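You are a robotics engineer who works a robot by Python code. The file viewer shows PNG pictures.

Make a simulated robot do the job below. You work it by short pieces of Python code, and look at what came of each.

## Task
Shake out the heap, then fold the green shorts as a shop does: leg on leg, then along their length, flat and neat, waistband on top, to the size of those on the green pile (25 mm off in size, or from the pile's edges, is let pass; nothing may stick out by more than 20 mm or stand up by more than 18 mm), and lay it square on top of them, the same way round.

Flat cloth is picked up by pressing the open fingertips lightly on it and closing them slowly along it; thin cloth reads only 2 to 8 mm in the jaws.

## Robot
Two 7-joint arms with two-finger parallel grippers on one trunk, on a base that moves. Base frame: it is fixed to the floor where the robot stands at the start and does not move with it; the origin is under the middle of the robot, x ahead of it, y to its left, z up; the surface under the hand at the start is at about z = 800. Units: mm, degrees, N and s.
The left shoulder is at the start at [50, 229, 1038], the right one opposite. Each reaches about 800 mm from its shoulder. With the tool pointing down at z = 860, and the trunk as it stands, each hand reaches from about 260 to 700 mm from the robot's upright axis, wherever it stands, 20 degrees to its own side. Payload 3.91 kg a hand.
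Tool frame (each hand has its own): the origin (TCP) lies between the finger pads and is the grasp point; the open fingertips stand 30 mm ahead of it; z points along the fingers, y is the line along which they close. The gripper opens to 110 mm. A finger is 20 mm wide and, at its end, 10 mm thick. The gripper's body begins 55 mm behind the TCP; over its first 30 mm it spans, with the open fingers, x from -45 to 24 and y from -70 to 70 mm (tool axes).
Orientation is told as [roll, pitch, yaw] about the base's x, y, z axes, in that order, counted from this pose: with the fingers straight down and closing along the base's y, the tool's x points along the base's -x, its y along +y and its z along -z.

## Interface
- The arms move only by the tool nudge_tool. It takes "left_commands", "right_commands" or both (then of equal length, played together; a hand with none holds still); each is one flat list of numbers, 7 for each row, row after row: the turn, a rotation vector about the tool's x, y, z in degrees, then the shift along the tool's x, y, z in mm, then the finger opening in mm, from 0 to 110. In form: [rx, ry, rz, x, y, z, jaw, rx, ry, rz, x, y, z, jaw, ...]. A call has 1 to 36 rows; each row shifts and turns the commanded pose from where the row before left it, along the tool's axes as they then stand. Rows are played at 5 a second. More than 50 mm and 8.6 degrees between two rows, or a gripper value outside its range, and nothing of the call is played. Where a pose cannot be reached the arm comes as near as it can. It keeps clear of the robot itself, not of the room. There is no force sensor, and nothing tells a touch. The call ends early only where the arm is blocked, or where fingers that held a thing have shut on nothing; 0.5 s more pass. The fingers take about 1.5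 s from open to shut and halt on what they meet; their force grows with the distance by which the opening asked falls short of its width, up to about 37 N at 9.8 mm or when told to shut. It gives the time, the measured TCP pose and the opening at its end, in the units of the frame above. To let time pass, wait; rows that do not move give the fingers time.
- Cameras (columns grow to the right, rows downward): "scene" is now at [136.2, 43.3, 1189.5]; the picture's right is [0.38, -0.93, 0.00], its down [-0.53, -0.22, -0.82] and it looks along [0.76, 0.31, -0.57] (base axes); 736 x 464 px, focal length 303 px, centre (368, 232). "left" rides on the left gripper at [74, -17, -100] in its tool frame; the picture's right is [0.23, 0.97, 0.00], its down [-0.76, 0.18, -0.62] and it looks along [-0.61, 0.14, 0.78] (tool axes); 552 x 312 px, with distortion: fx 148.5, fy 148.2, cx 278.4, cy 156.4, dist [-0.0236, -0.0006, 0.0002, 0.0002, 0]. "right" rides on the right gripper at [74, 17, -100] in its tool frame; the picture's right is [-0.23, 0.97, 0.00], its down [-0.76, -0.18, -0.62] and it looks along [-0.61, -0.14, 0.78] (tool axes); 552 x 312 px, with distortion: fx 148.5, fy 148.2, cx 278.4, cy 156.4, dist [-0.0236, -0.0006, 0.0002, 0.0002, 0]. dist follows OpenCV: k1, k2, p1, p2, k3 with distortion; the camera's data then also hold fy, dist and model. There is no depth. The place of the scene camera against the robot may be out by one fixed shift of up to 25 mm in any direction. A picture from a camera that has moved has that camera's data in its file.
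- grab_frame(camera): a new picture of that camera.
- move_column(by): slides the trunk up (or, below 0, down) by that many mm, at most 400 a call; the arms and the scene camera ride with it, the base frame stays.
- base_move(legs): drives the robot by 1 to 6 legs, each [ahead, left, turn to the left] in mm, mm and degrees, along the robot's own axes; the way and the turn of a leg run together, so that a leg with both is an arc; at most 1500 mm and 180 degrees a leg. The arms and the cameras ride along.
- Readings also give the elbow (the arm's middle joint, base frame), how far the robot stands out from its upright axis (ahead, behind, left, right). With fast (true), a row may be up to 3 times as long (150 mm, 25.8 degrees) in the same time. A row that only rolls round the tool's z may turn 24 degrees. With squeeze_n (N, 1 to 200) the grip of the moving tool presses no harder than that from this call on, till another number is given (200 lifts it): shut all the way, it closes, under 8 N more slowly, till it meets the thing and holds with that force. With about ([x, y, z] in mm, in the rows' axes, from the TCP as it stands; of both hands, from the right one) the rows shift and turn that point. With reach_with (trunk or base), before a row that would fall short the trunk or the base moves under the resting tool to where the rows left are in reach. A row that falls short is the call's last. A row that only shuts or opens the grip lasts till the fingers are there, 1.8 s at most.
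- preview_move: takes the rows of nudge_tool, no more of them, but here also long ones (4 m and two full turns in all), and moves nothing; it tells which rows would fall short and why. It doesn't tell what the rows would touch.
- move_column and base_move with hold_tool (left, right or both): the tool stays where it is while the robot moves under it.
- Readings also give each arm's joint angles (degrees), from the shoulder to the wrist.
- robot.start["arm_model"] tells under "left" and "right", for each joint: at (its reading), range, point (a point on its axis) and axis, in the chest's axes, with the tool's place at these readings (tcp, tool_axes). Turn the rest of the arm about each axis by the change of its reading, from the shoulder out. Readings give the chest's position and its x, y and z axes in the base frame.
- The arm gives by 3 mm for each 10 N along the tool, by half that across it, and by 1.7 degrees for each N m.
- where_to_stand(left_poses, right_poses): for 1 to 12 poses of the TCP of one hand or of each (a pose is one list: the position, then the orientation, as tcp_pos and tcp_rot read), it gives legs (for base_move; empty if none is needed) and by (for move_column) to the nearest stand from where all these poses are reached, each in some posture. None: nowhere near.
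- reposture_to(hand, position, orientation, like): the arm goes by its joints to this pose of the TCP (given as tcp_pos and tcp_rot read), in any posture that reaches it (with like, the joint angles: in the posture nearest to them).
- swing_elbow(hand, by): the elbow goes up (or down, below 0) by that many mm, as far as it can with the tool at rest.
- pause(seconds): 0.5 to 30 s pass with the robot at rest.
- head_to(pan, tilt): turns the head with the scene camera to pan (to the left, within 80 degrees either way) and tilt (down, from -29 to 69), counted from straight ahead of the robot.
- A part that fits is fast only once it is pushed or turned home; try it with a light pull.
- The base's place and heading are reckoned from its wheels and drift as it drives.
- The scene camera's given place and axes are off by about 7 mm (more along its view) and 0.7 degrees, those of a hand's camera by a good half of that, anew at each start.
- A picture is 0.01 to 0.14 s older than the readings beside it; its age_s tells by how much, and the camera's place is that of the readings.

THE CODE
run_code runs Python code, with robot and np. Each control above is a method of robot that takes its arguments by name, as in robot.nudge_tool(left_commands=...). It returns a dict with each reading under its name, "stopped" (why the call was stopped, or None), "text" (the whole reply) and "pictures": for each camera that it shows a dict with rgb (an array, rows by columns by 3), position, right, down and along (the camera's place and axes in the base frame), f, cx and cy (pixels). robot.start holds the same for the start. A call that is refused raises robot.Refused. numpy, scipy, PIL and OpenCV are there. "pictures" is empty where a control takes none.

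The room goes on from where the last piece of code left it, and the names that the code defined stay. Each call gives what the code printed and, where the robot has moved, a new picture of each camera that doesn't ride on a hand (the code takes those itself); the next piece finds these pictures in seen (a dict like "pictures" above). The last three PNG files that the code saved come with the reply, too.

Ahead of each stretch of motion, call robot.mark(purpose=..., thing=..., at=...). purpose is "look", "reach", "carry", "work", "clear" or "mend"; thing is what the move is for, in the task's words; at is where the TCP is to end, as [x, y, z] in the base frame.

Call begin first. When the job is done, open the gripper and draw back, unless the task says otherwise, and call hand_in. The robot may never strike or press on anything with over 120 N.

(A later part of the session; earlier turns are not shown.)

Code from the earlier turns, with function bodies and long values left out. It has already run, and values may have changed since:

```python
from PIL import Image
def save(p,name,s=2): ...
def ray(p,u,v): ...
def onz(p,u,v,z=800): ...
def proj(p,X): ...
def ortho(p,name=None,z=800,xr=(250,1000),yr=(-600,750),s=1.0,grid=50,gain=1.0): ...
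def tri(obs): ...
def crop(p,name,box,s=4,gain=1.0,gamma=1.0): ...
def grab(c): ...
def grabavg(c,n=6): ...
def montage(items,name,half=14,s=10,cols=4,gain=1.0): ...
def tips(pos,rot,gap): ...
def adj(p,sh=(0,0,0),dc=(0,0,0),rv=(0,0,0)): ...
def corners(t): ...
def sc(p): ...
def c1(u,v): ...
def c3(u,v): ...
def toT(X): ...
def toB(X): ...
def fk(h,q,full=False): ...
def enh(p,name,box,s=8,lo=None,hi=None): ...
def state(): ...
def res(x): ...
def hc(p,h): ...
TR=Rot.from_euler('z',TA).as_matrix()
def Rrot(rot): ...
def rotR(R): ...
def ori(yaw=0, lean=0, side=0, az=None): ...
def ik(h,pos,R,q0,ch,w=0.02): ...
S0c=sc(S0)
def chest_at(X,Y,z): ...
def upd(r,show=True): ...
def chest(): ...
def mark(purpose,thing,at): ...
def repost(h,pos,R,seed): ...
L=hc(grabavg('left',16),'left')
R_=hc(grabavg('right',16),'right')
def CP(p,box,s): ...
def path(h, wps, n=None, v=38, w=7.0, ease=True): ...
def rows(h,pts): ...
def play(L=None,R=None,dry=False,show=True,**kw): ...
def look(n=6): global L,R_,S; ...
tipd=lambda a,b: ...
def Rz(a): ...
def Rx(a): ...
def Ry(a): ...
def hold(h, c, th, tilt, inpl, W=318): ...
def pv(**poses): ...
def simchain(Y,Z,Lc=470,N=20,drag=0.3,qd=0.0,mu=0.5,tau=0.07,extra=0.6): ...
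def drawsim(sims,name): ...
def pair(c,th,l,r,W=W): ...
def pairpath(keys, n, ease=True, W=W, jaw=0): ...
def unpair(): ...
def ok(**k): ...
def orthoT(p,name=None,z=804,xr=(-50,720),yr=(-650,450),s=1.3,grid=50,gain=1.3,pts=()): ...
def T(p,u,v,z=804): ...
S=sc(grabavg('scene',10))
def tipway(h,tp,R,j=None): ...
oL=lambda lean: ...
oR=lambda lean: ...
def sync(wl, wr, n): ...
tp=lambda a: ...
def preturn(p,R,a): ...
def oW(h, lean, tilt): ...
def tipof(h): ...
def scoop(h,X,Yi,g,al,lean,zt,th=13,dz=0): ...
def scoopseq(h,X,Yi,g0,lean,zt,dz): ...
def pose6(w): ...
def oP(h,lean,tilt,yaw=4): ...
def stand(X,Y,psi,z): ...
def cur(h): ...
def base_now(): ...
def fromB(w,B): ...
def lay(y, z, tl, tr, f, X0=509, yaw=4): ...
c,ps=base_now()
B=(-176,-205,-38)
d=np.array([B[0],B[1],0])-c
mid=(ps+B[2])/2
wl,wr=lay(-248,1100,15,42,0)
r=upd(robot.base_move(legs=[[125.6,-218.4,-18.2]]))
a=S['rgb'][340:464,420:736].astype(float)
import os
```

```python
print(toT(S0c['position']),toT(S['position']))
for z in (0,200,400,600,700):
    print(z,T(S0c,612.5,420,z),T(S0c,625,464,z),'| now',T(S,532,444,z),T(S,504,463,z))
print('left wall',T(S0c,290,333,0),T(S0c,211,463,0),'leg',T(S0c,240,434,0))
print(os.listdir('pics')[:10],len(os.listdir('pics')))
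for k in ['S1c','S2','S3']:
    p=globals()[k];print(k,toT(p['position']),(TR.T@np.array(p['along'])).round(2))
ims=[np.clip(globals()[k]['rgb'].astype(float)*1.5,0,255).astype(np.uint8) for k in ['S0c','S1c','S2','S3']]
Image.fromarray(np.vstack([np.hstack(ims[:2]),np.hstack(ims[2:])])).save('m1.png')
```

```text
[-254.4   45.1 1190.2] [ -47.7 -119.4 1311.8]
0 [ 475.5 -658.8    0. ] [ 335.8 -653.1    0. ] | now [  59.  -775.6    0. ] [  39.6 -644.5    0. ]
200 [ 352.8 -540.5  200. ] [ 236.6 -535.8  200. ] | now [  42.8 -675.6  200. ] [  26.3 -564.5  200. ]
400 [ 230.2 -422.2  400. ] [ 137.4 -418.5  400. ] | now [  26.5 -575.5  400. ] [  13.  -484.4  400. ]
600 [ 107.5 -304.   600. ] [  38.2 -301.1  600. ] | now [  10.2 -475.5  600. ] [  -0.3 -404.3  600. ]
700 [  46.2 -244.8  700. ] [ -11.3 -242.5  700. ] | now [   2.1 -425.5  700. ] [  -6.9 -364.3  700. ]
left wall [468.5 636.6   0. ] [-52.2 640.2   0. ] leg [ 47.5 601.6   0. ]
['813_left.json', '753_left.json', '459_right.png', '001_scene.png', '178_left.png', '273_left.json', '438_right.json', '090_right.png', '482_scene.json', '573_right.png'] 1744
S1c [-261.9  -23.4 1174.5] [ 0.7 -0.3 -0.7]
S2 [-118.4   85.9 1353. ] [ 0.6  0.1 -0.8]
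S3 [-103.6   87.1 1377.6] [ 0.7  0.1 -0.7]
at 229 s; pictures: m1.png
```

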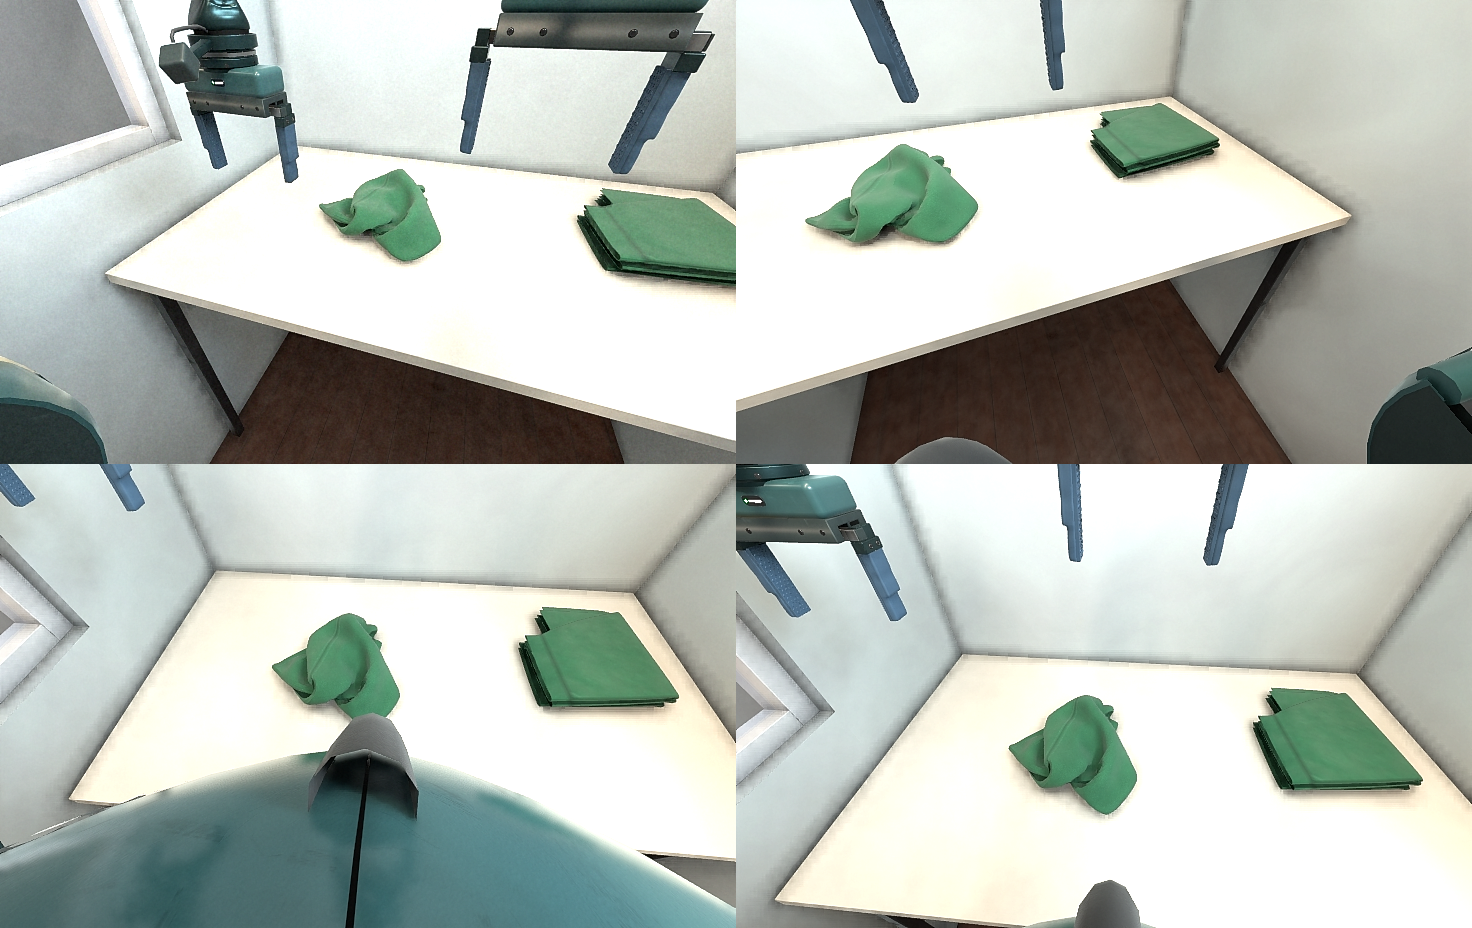

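```python
for u,v in [(478,462),(560,431),(640,401)]: print('edge',T(S,u,v,801.5))
for u,v in [(5,236),(150,213),(410,174)]: print('back',T(S,u,v,801.5))
orthoT(S,'o1.png',z=842,xr=(150,700),yr=(-650,-150),s=2)
orthoT(L,'o2.png',z=842,xr=(150,700),yr=(-650,-150),s=2,gain=1.6)
print(robot.start['text'])
```

```text
edge [  -2.7 -290.3  801.5]
edge [  -4.3 -424.3  801.5]
edge [  -6.4 -572.6  801.5]
back [718.3 575.1 801.5]
back [717.5 256.6 801.5]
back [ 703.2 -480.4  801.5]
time_s: 0.0
left_tcp_pos: [433.4, 318.8, 1042.4]
left_tcp_rot: [0.1, -0.1, -0.2]
left_finger_gap: 110.0
left_joint angles: [-26.2, 133.0, 36.4, 95.8, 127.6, -88.3, 28.3]
left_elbow: [161.9, 448.0, 1229.0]
right_tcp_pos: [412.8, -12.1, 1117.7]
right_tcp_rot: [0.0, 0.0, -0.1]
right_finger_gap: 110.0
right_joint angles: [135.0, 11.4, -102.3, 77.3, -46.7, 98.0, -115.8]
right_elbow: [270.9, -271.0, 1252.9]
trunk travel left (down, up): [-258.0, 245.0]
robot x, y, heading: [0.4, -0.8, 0.2]
stands out: [480.0, 300.0, 520.0, 340.0]
chest position: [0.0, 0.1, 1038.3]
chest axes: [[1.0, 0.0, 0.0], [0.0, 1.0, 0.0], [0.0, 0.0, 1.0]]
head pan, tilt: [22.1, 34.9]
at 229 s; pictures: o1.png, o2.png
```

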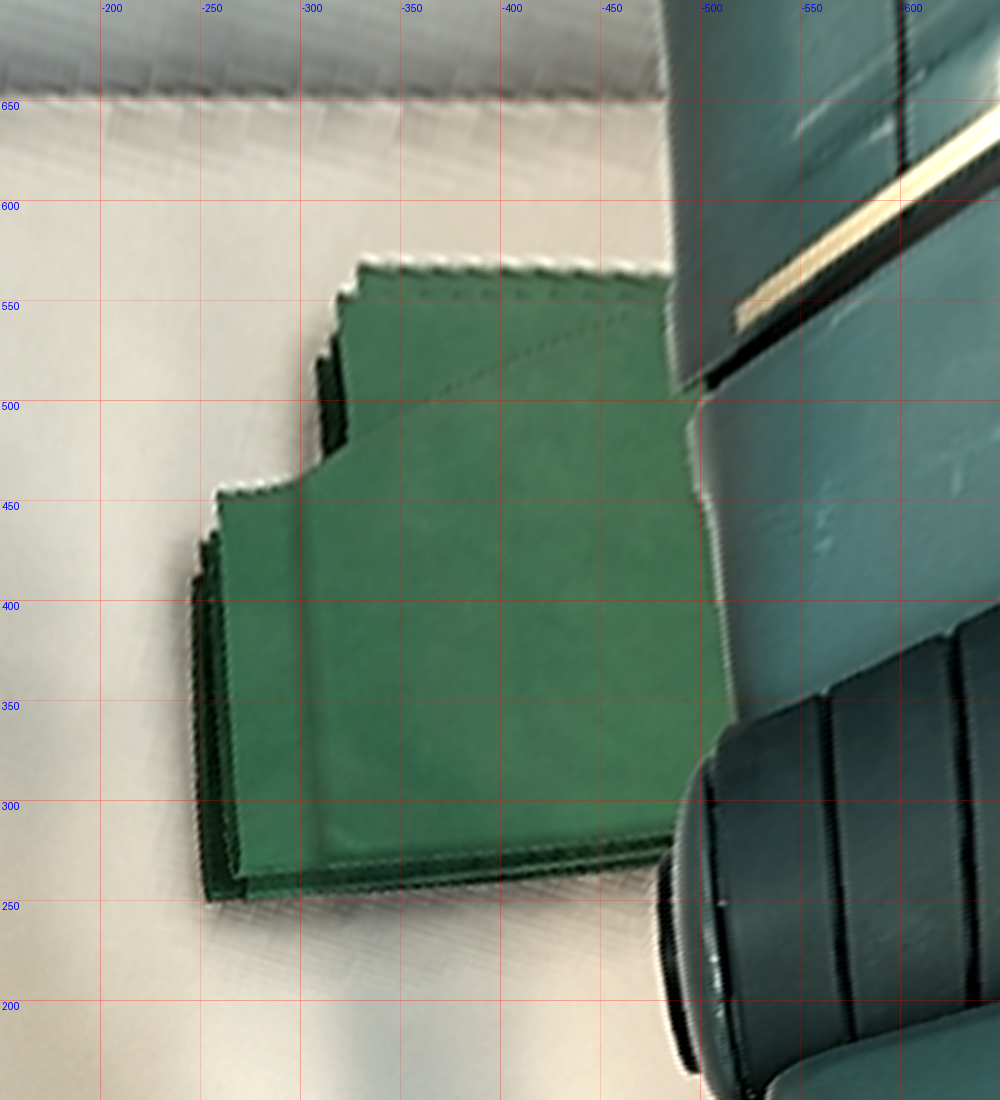

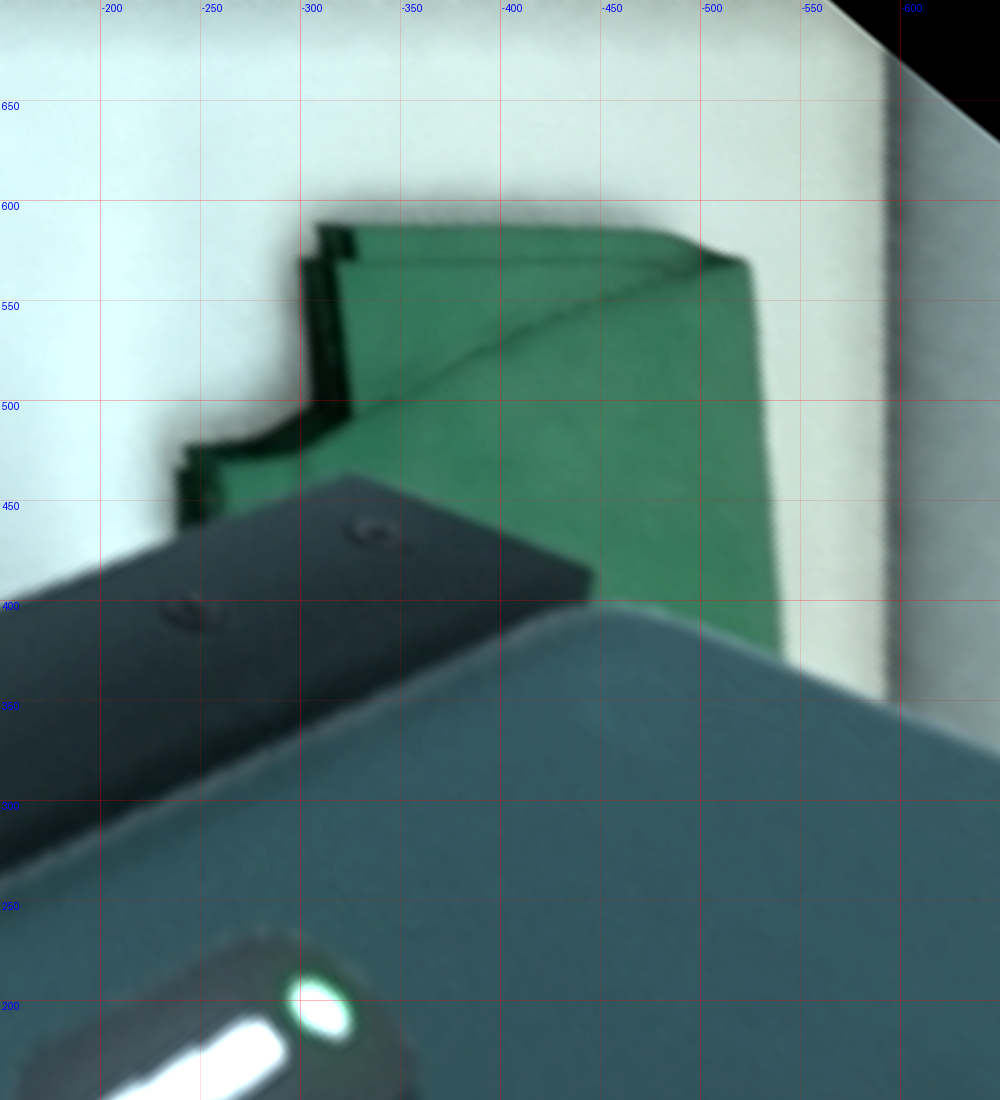

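```python
def keysf(X0=503,dy=4,dz=0):
    K=[lay(-232+dy,1060+dz,15,46,0,X0),lay(-222+dy,1010+dz,15,48,0,X0),lay(-237+dy,985+dz,15,46,0,X0),lay(-300+dy,978+dz,12,36,0,X0),lay(-400+dy,918+dz,5,18,0.4,X0),lay(-475+dy,877+dz,-3,4,0.8,X0),lay(-497+dy,868+dz,-5,0,1,X0)]
    return K
for B in [(-185,-205,-38),(-188,-215,-38),(-190,-215,-40),(-195,-225,-38)]:
  for dz in (0,40):
    K=keysf(dz=dz)
    pl,pr=sync([fromB(k[0],B) for k in K],[fromB(k[1],B) for k in K],24)
    print(B,dz,ok(L=pl,R=pr))
```

```text
(-185, -205, -38) 0 True
(-185, -205, -38) 40 True
(-188, -215, -38) 0 True
(-188, -215, -38) 40 True
(-190, -215, -40) 0 True
(-190, -215, -40) 40 True
(-195, -225, -38) 0 True
(-195, -225, -38) 40 True
at 229 s; pictures: scene
```

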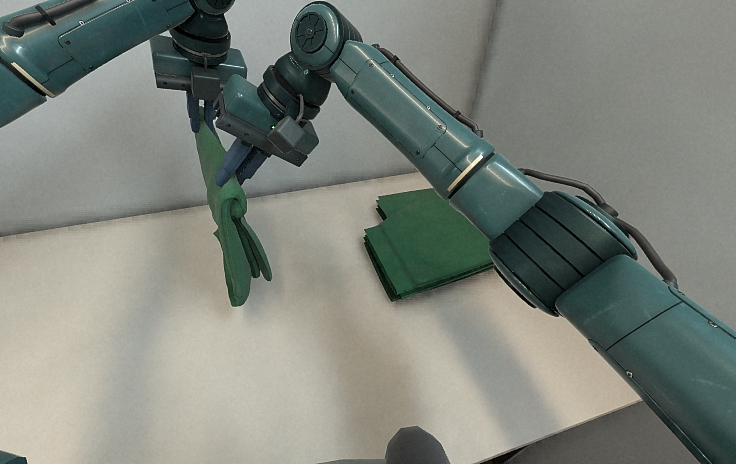

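```python
c,ps=base_now();B=(-190,-208,-38)
d=np.array([B[0],B[1],0])-c; mid=(ps+B[2])/2
lg=Rz(-mid)@d
mark('carry','folded green shorts',[468,-260,1123])
r=upd(robot.base_move(legs=[[float(lg[0]),float(lg[1]),float(B[2]-ps)]]))
print(base_now())
look()
save(S,'s.png',2); save(L,'l.png',2); save(R_,'r.png',2)
```

```text
left T [ 464.7 -264.5 1123.5] z [0.34, 0.26, -0.9] y [0.07, -0.96, -0.26] gap 8.2 q [97, 44, -78, 79, 65, -115, -115] elb [ 298.  -48. 1205.]
right T [ 303.1 -286.  1108.7] z [0.22, 0.66, -0.72] y [-0.05, 0.74, 0.67] gap 7.0 q [78, -19, -52, 55, 85, -84, 31] elb [   2. -507. 1127.]
t 230.5 chest [-191.1 -212.1 1173.3] head [12.0, 41.9] out [600.0, 300.0, 500.0, 300.0]
(array([-193., -214.,    0.]), np.float64(-38.142737793543866))
at 232 s; pictures: scene, s.png, l.png, r.png
```

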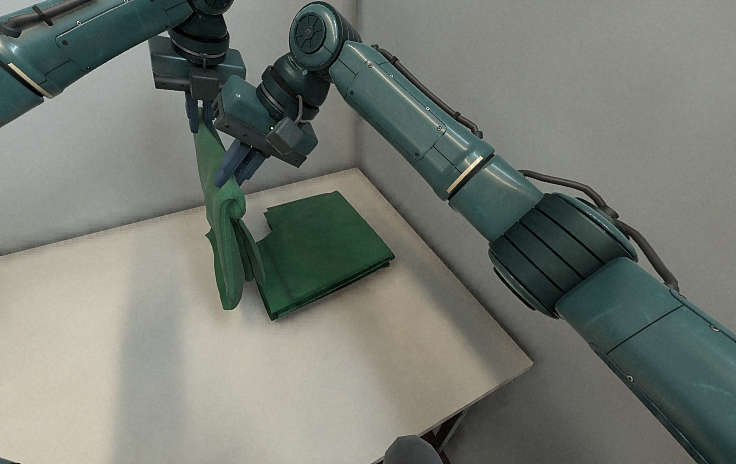

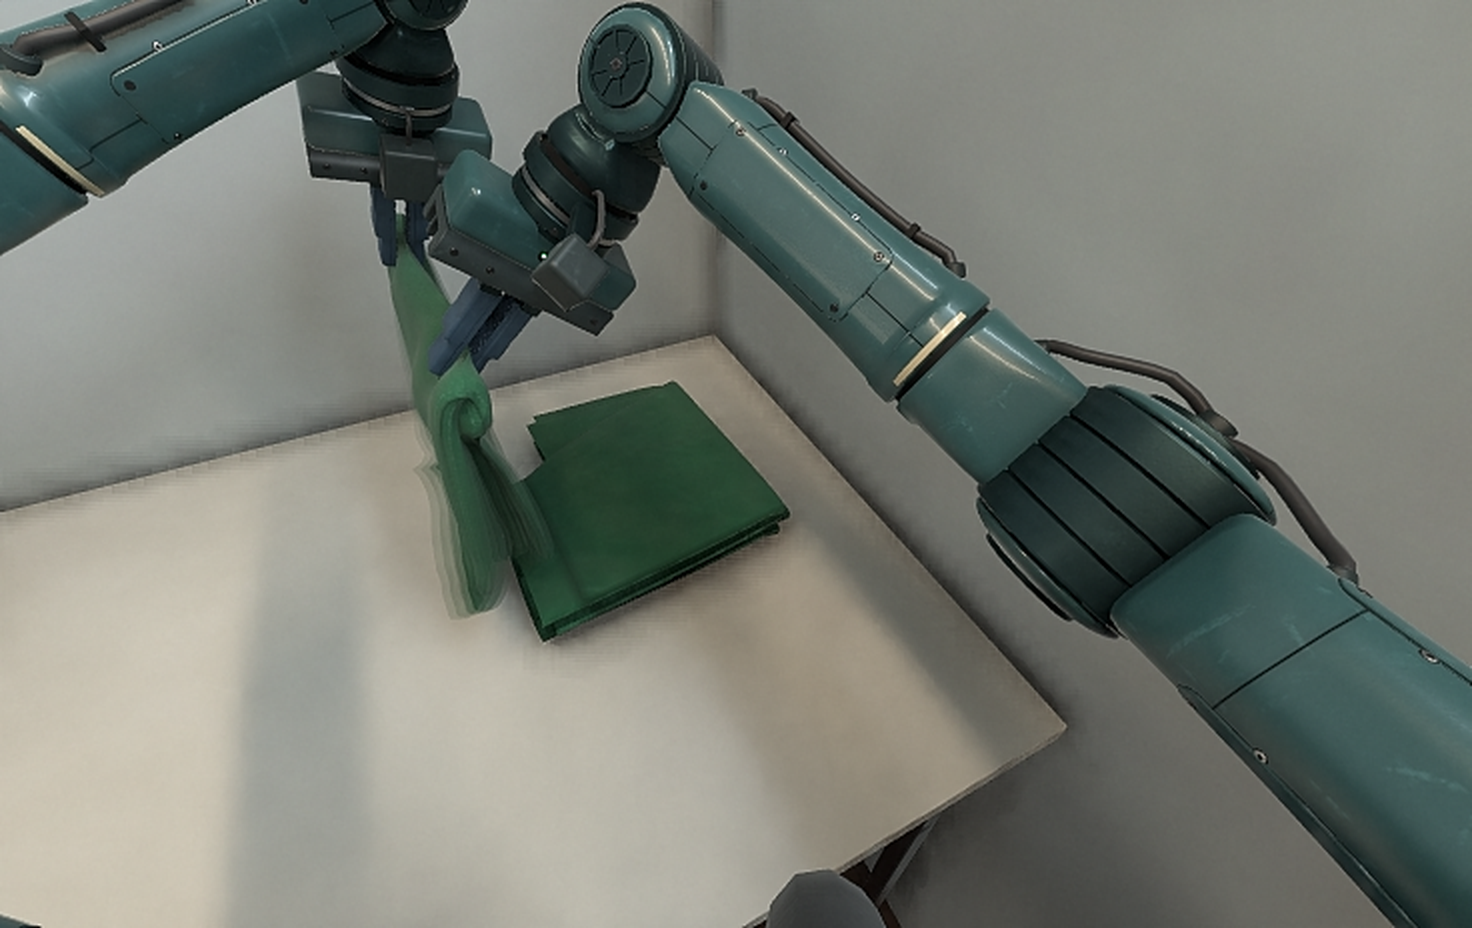

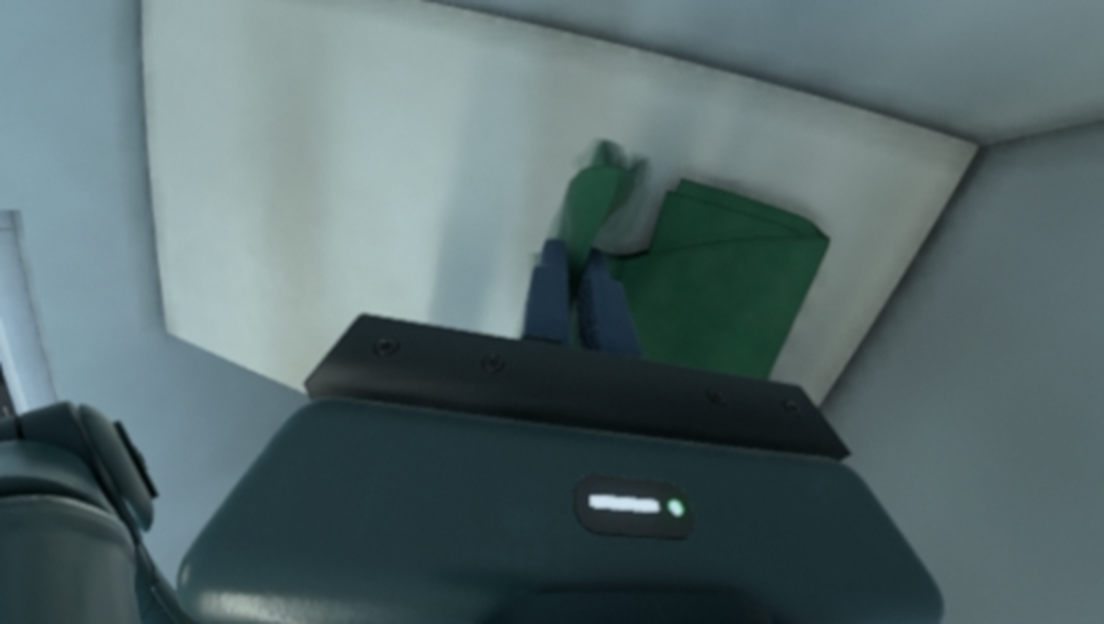

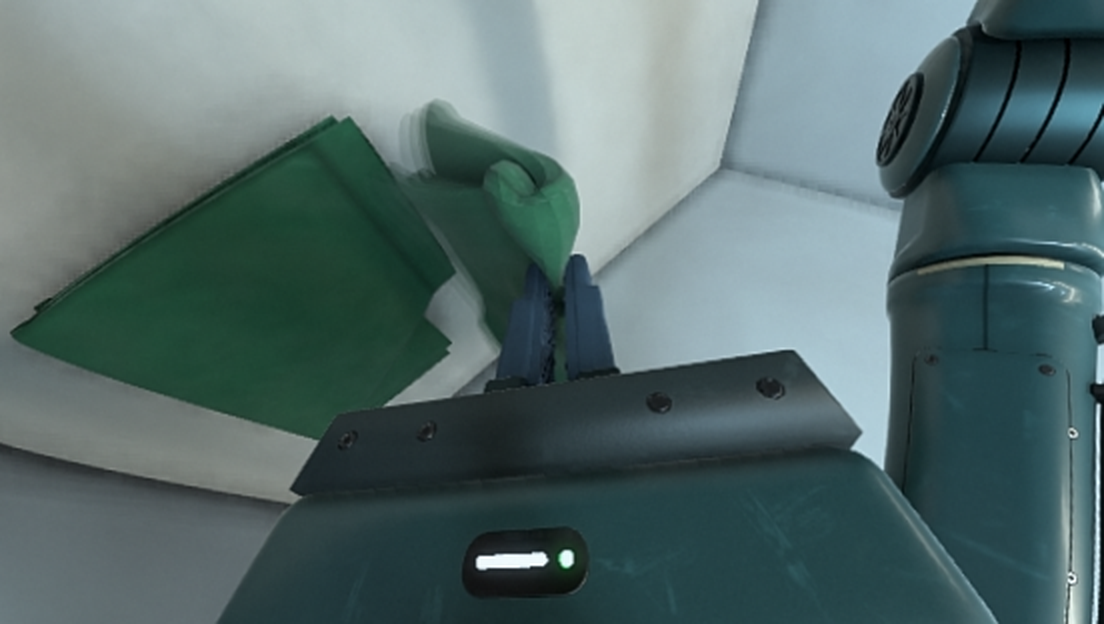

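```python
import time
time.sleep(1.5)
look(8)
SP,LP,RP=S,L,R_
orthoT(S,'o1.png',z=842,xr=(150,700),yr=(-650,-150),s=2,gain=1.6)
orthoT(L,'o2.png',z=842,xr=(150,700),yr=(-650,-150),s=2,gain=2.0)
orthoT(R_,'o3.png',z=842,xr=(150,700),yr=(-650,-150),s=2,gain=1.8)
```

```text
at 235 s; pictures: o1.png, o2.png, o3.png
```

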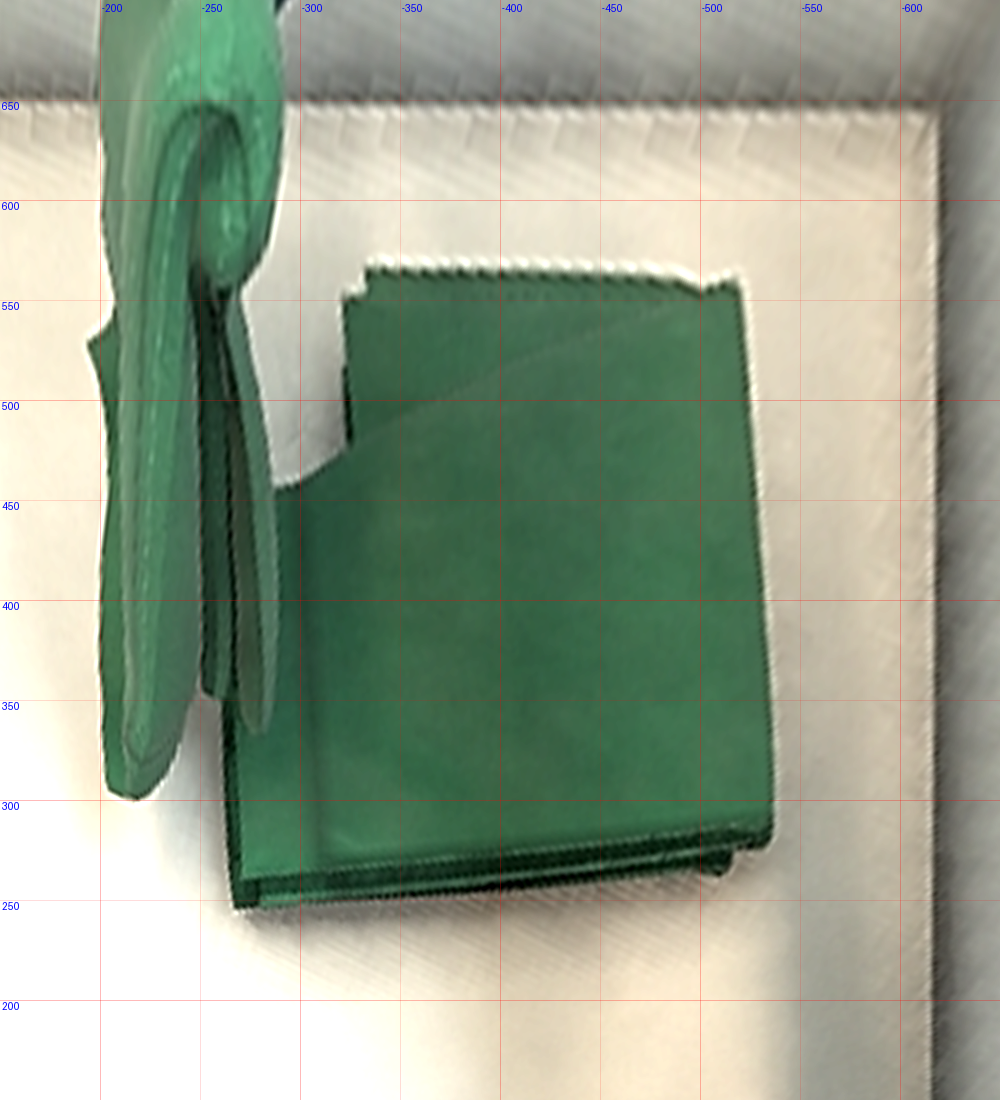

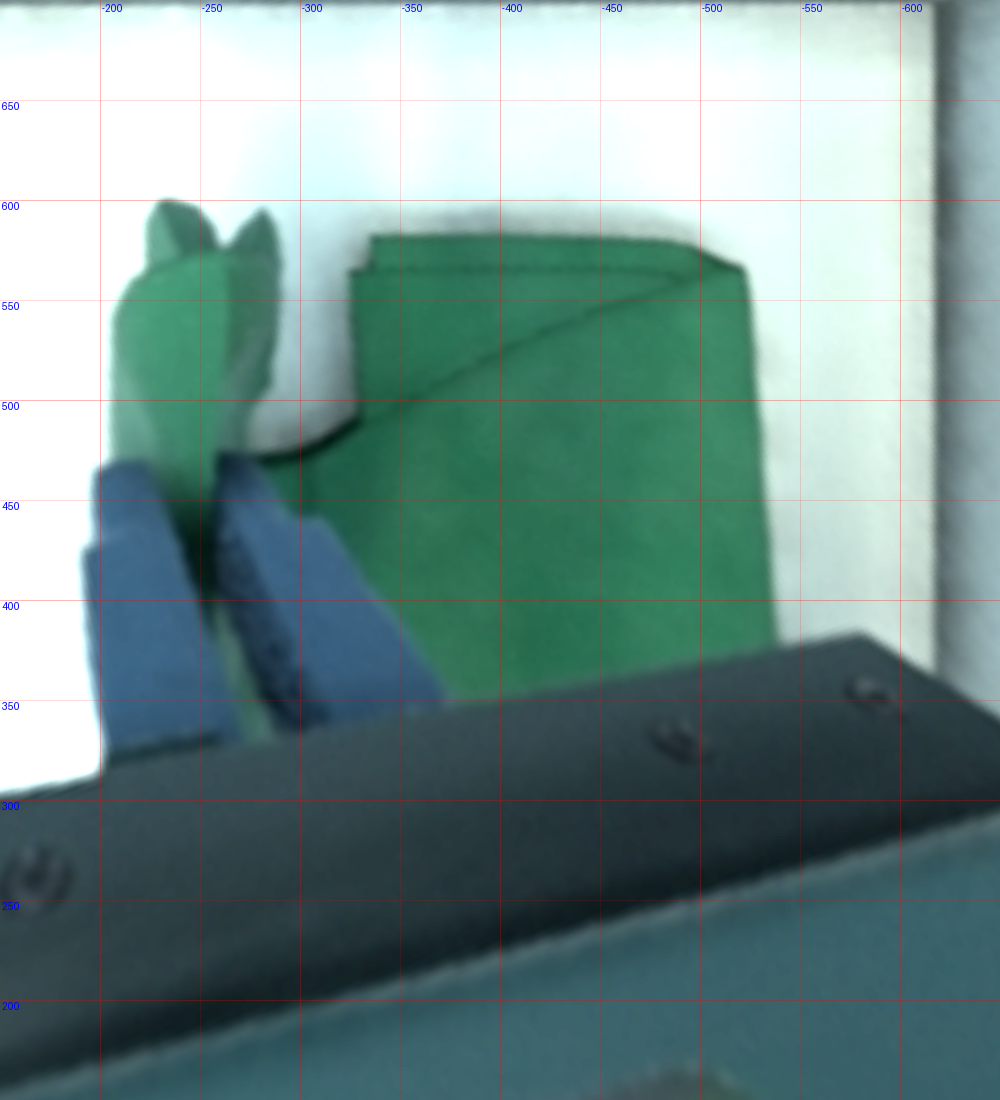

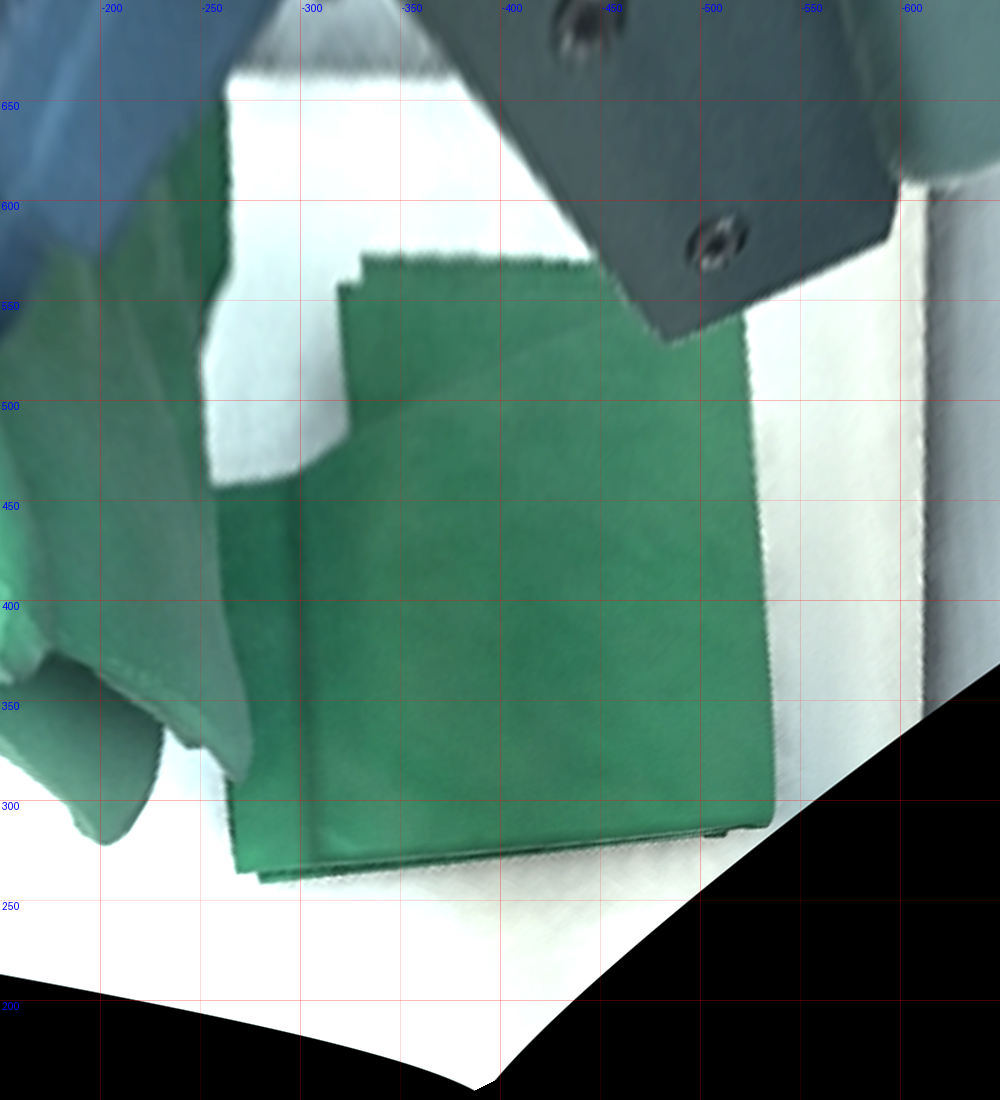

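```python
enh(S,'c1.png',(180,150,300,320),s=6)
enh(R_,'c2.png',(170,40,310,190),s=6)
enh(L,'c3.png',(250,55,345,150),s=8)
print(tipof('left'),tipof('right'))
```

```text
[ 474.9 -256.6 1096.4] [ 309.6 -266.2 1087.1]
at 235 s; pictures: c1.png, c2.png, c3.png
```

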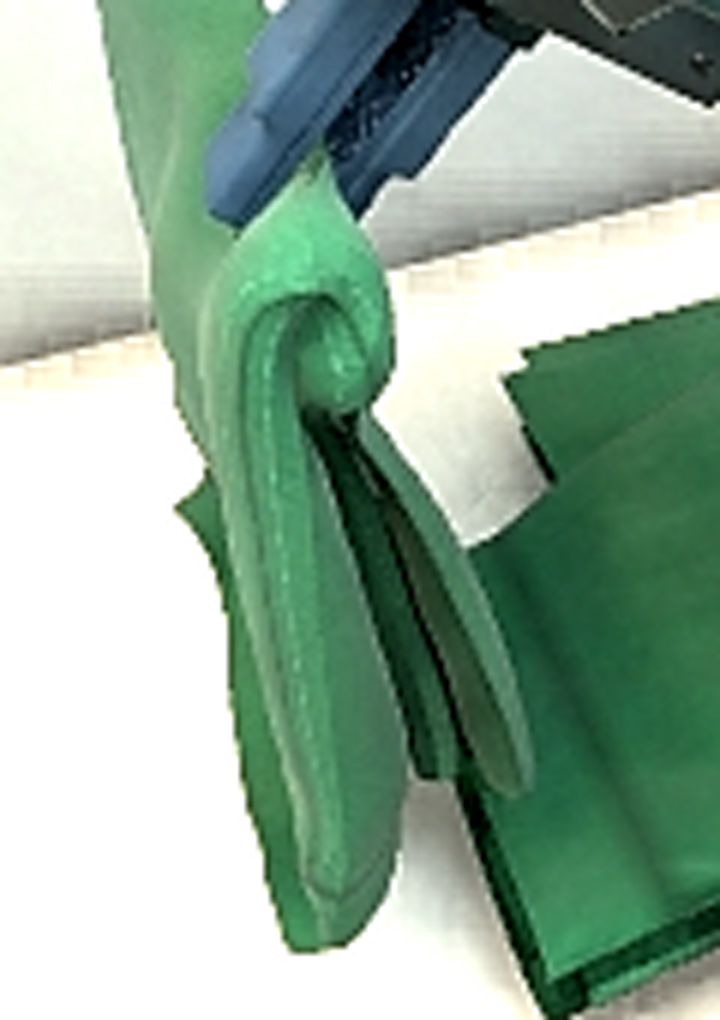

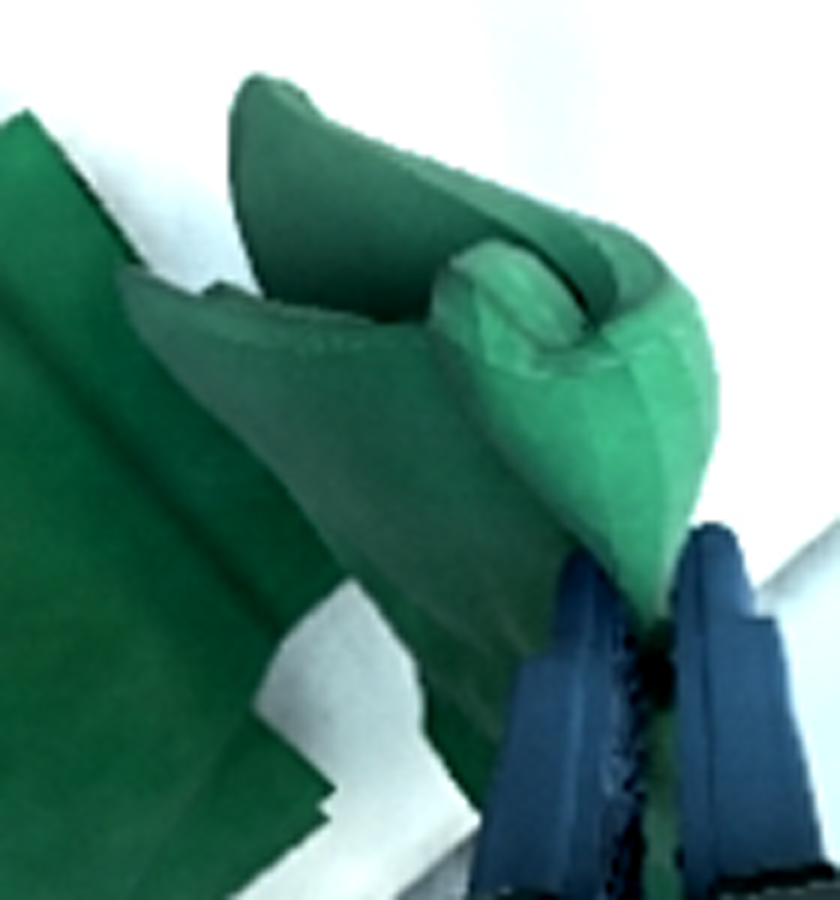

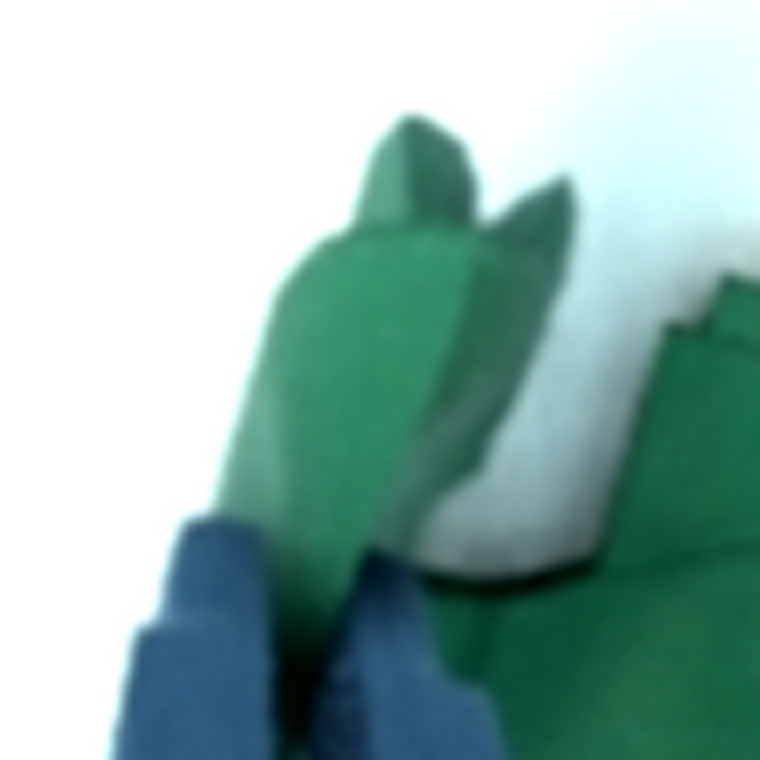

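```python
def tt(*obs):
    X,res=tri(obs);return toT(X).round(),res
s_=lambda x,y:(S,180+x/6-0.5,150+y/6-0.5)
r_=lambda x,y:(R_,170+x/6-0.5,40+y/6-0.5)
l_=lambda x,y:(L,250+x/8-0.5,55+y/8-0.5)
print('hem1',tt(s_(518,795),r_(122,268)))
print('hem2',tt(s_(432,778),r_(215,284)))
print('waist',tt(s_(325,950),r_(255,75)))
print('crotch',tt(s_(335,408),r_(470,245)))
print(toT(S['position']),toT(R_['position']),toT(L['position']))
for z in(900,930,950): print(z,T(*l_(568,178),z),T(*l_(412,115),z))
```

```text
hem1 (array([ 295., -278.,  886.]), array([0.7, 0.7]))
hem2 (array([ 309., -258.,  890.]), array([0.1, 0.1]))
waist (array([ 268., -219.,  884.]), array([1.2, 1.2]))
crotch (array([ 257., -271., 1065.]), array([0.8, 0.8]))
[ -82.  -288.1 1311.8] [ 207.4 -333.9 1177.7] [ 497.8 -278.7 1244.8]
900 [ 581.4 -281.3  900. ] [ 585.7 -238.   900. ]
930 [ 574.2 -281.1  930. ] [ 578.1 -241.5  930. ]
950 [ 569.3 -280.9  950. ] [ 573.  -243.9  950. ]
at 235 s; pictures: none, as the robot has not moved
```

```python
X0=502
K1=[lay(-222,1072,15,44,0,X0),lay(-210,1042,15,46,0,X0),lay(-224,1015,15,46,0,X0),lay(-262,995,14,42,0,X0),lay(-315,973,12,34,0,X0)]
K2=[lay(-400,920,5,18,0.4,X0),lay(-468,878,-3,4,0.8,X0),lay(-488,868,-5,0,1,X0)]
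pl,pr=sync([k[0] for k in K1+K2],[k[1] for k in K1+K2],30)
print(ok(L=pl,R=pr))
pl,pr=sync([k[0] for k in K1],[k[1] for k in K1],17)
if ok(L=pl,R=pr):
    mark('carry','folded green shorts',K2[-1][0][0])
    play(L=pl,R=pr)
    look(4);save(S,'s.png',2); save(L,'l.png',2); save(R_,'r.png',2)
```

```text
True
left T [ 478.4 -323.1  996.7] z [0.35, 0.22, -0.91] y [0.06, -0.98, -0.21] gap 8.2 q [91, 38, -93, 71, 68, -94, -107] elb [ 299.  -87. 1178.]
right T [ 316.9 -344.6  983.9] z [0.22, 0.56, -0.8] y [-0.06, 0.82, 0.56] gap 7.0 q [72, -14, -62, 50, 83, -77, 18] elb [ -13. -526. 1088.]
t 238.6 chest [-191.5 -213.  1172.9] head [12.0, 41.9] out [640.0, 300.0, 460.0, 300.0]
at 239 s; pictures: scene, s.png, l.png, r.png
```

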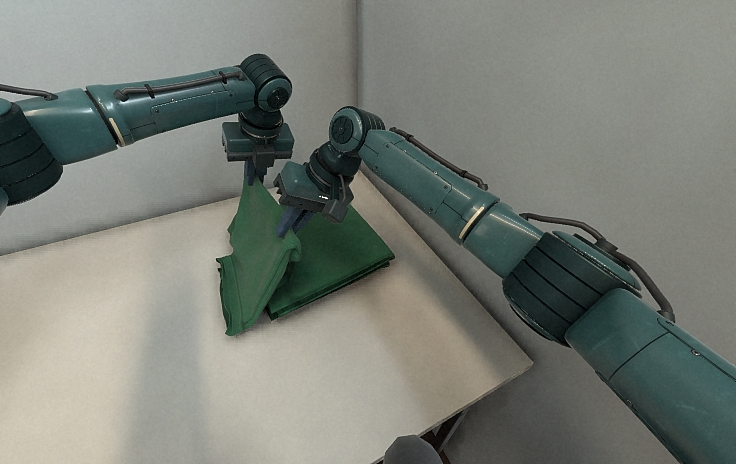

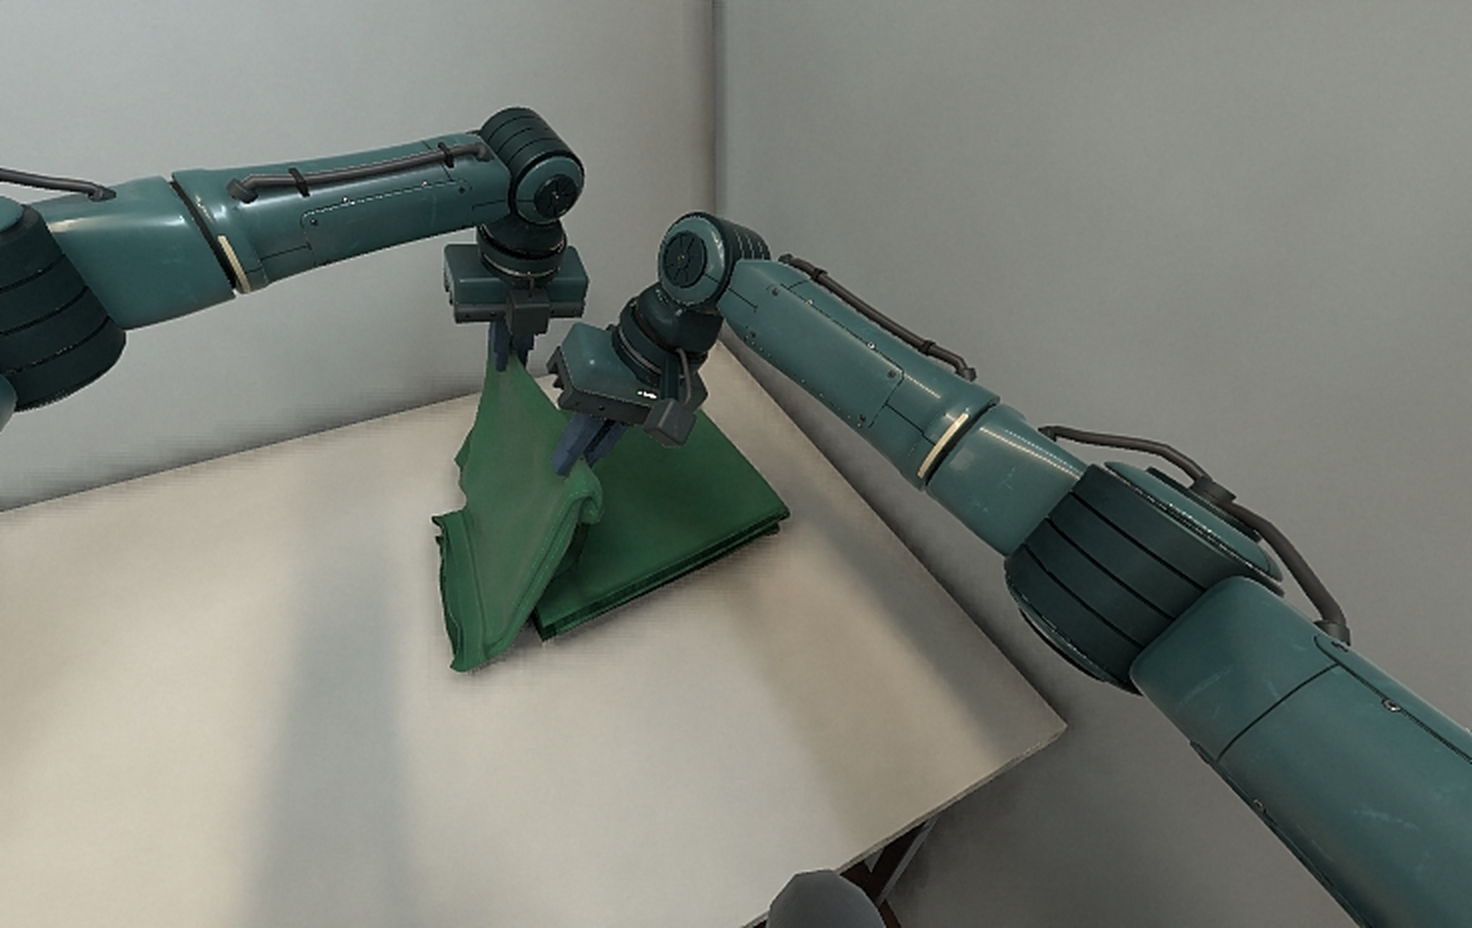

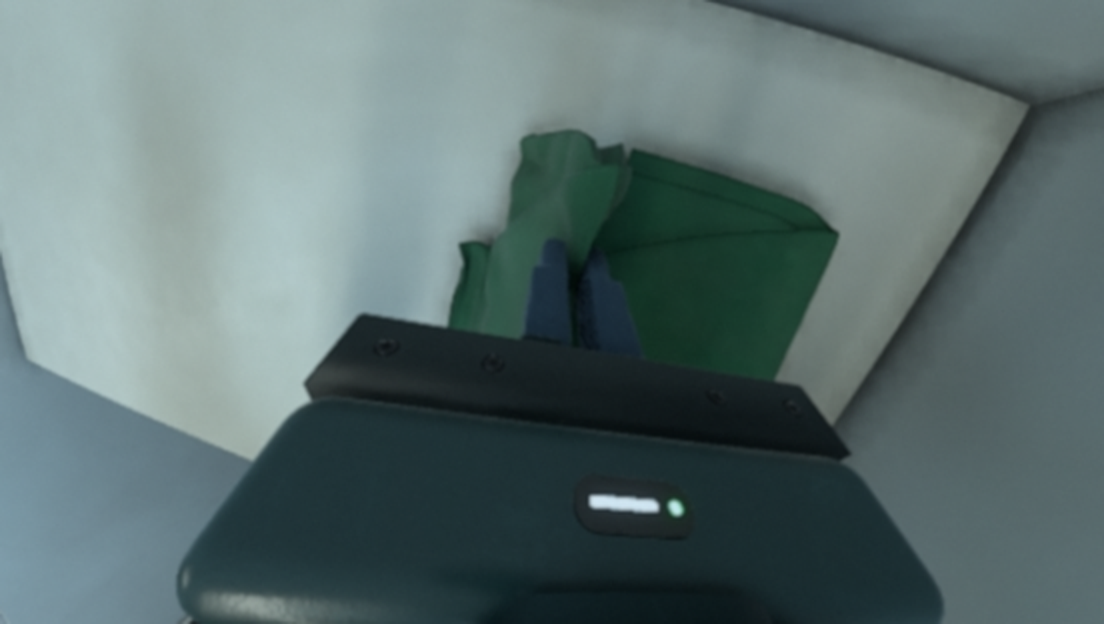

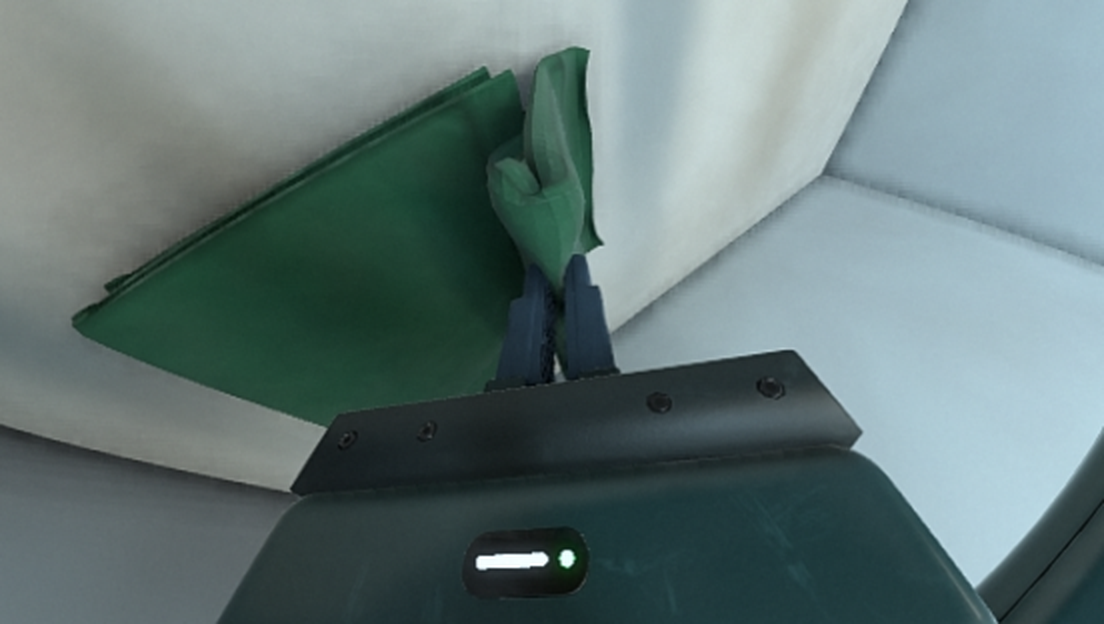

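```python
K2=[lay(-395,925,6,20,0.4,X0),lay(-458,884,-1,6,0.8,X0),lay(-480,870,-3,2,1,X0)]
pl,pr=sync([k[0] for k in K2],[k[1] for k in K2],13)
if ok(L=pl,R=pr):
    play(L=pl,R=pr)
    look(6);save(S,'s.png',2); save(L,'l.png',2); save(R_,'r.png',2)
    print(tipof('left'),tipof('right'))
```

```text
left T [ 490.  -479.1  895.3] z [0.36, -0.02, -0.93] y [0.07, -1.0, 0.05] gap 8.2 q [80, 6, -87, 24, 66, -69, -115] elb [ 238. -242. 1119.]
right T [ 326.7 -479.3  903.2] z [0.25, 0.06, -0.97] y [-0.07, 1.0, 0.04] gap 6.6 q [74, -11, -75, 42, 66, -75, 10] elb [ -17. -542. 1094.]
t 241.7 chest [-191.9 -212.9 1172.9] head [12.0, 41.9] out [740.0, 300.0, 300.0, 300.0]
[ 500.8 -479.6  867.3] [ 334.3 -477.6  874.2]
at 242 s; pictures: scene, s.png, l.png, r.png
```

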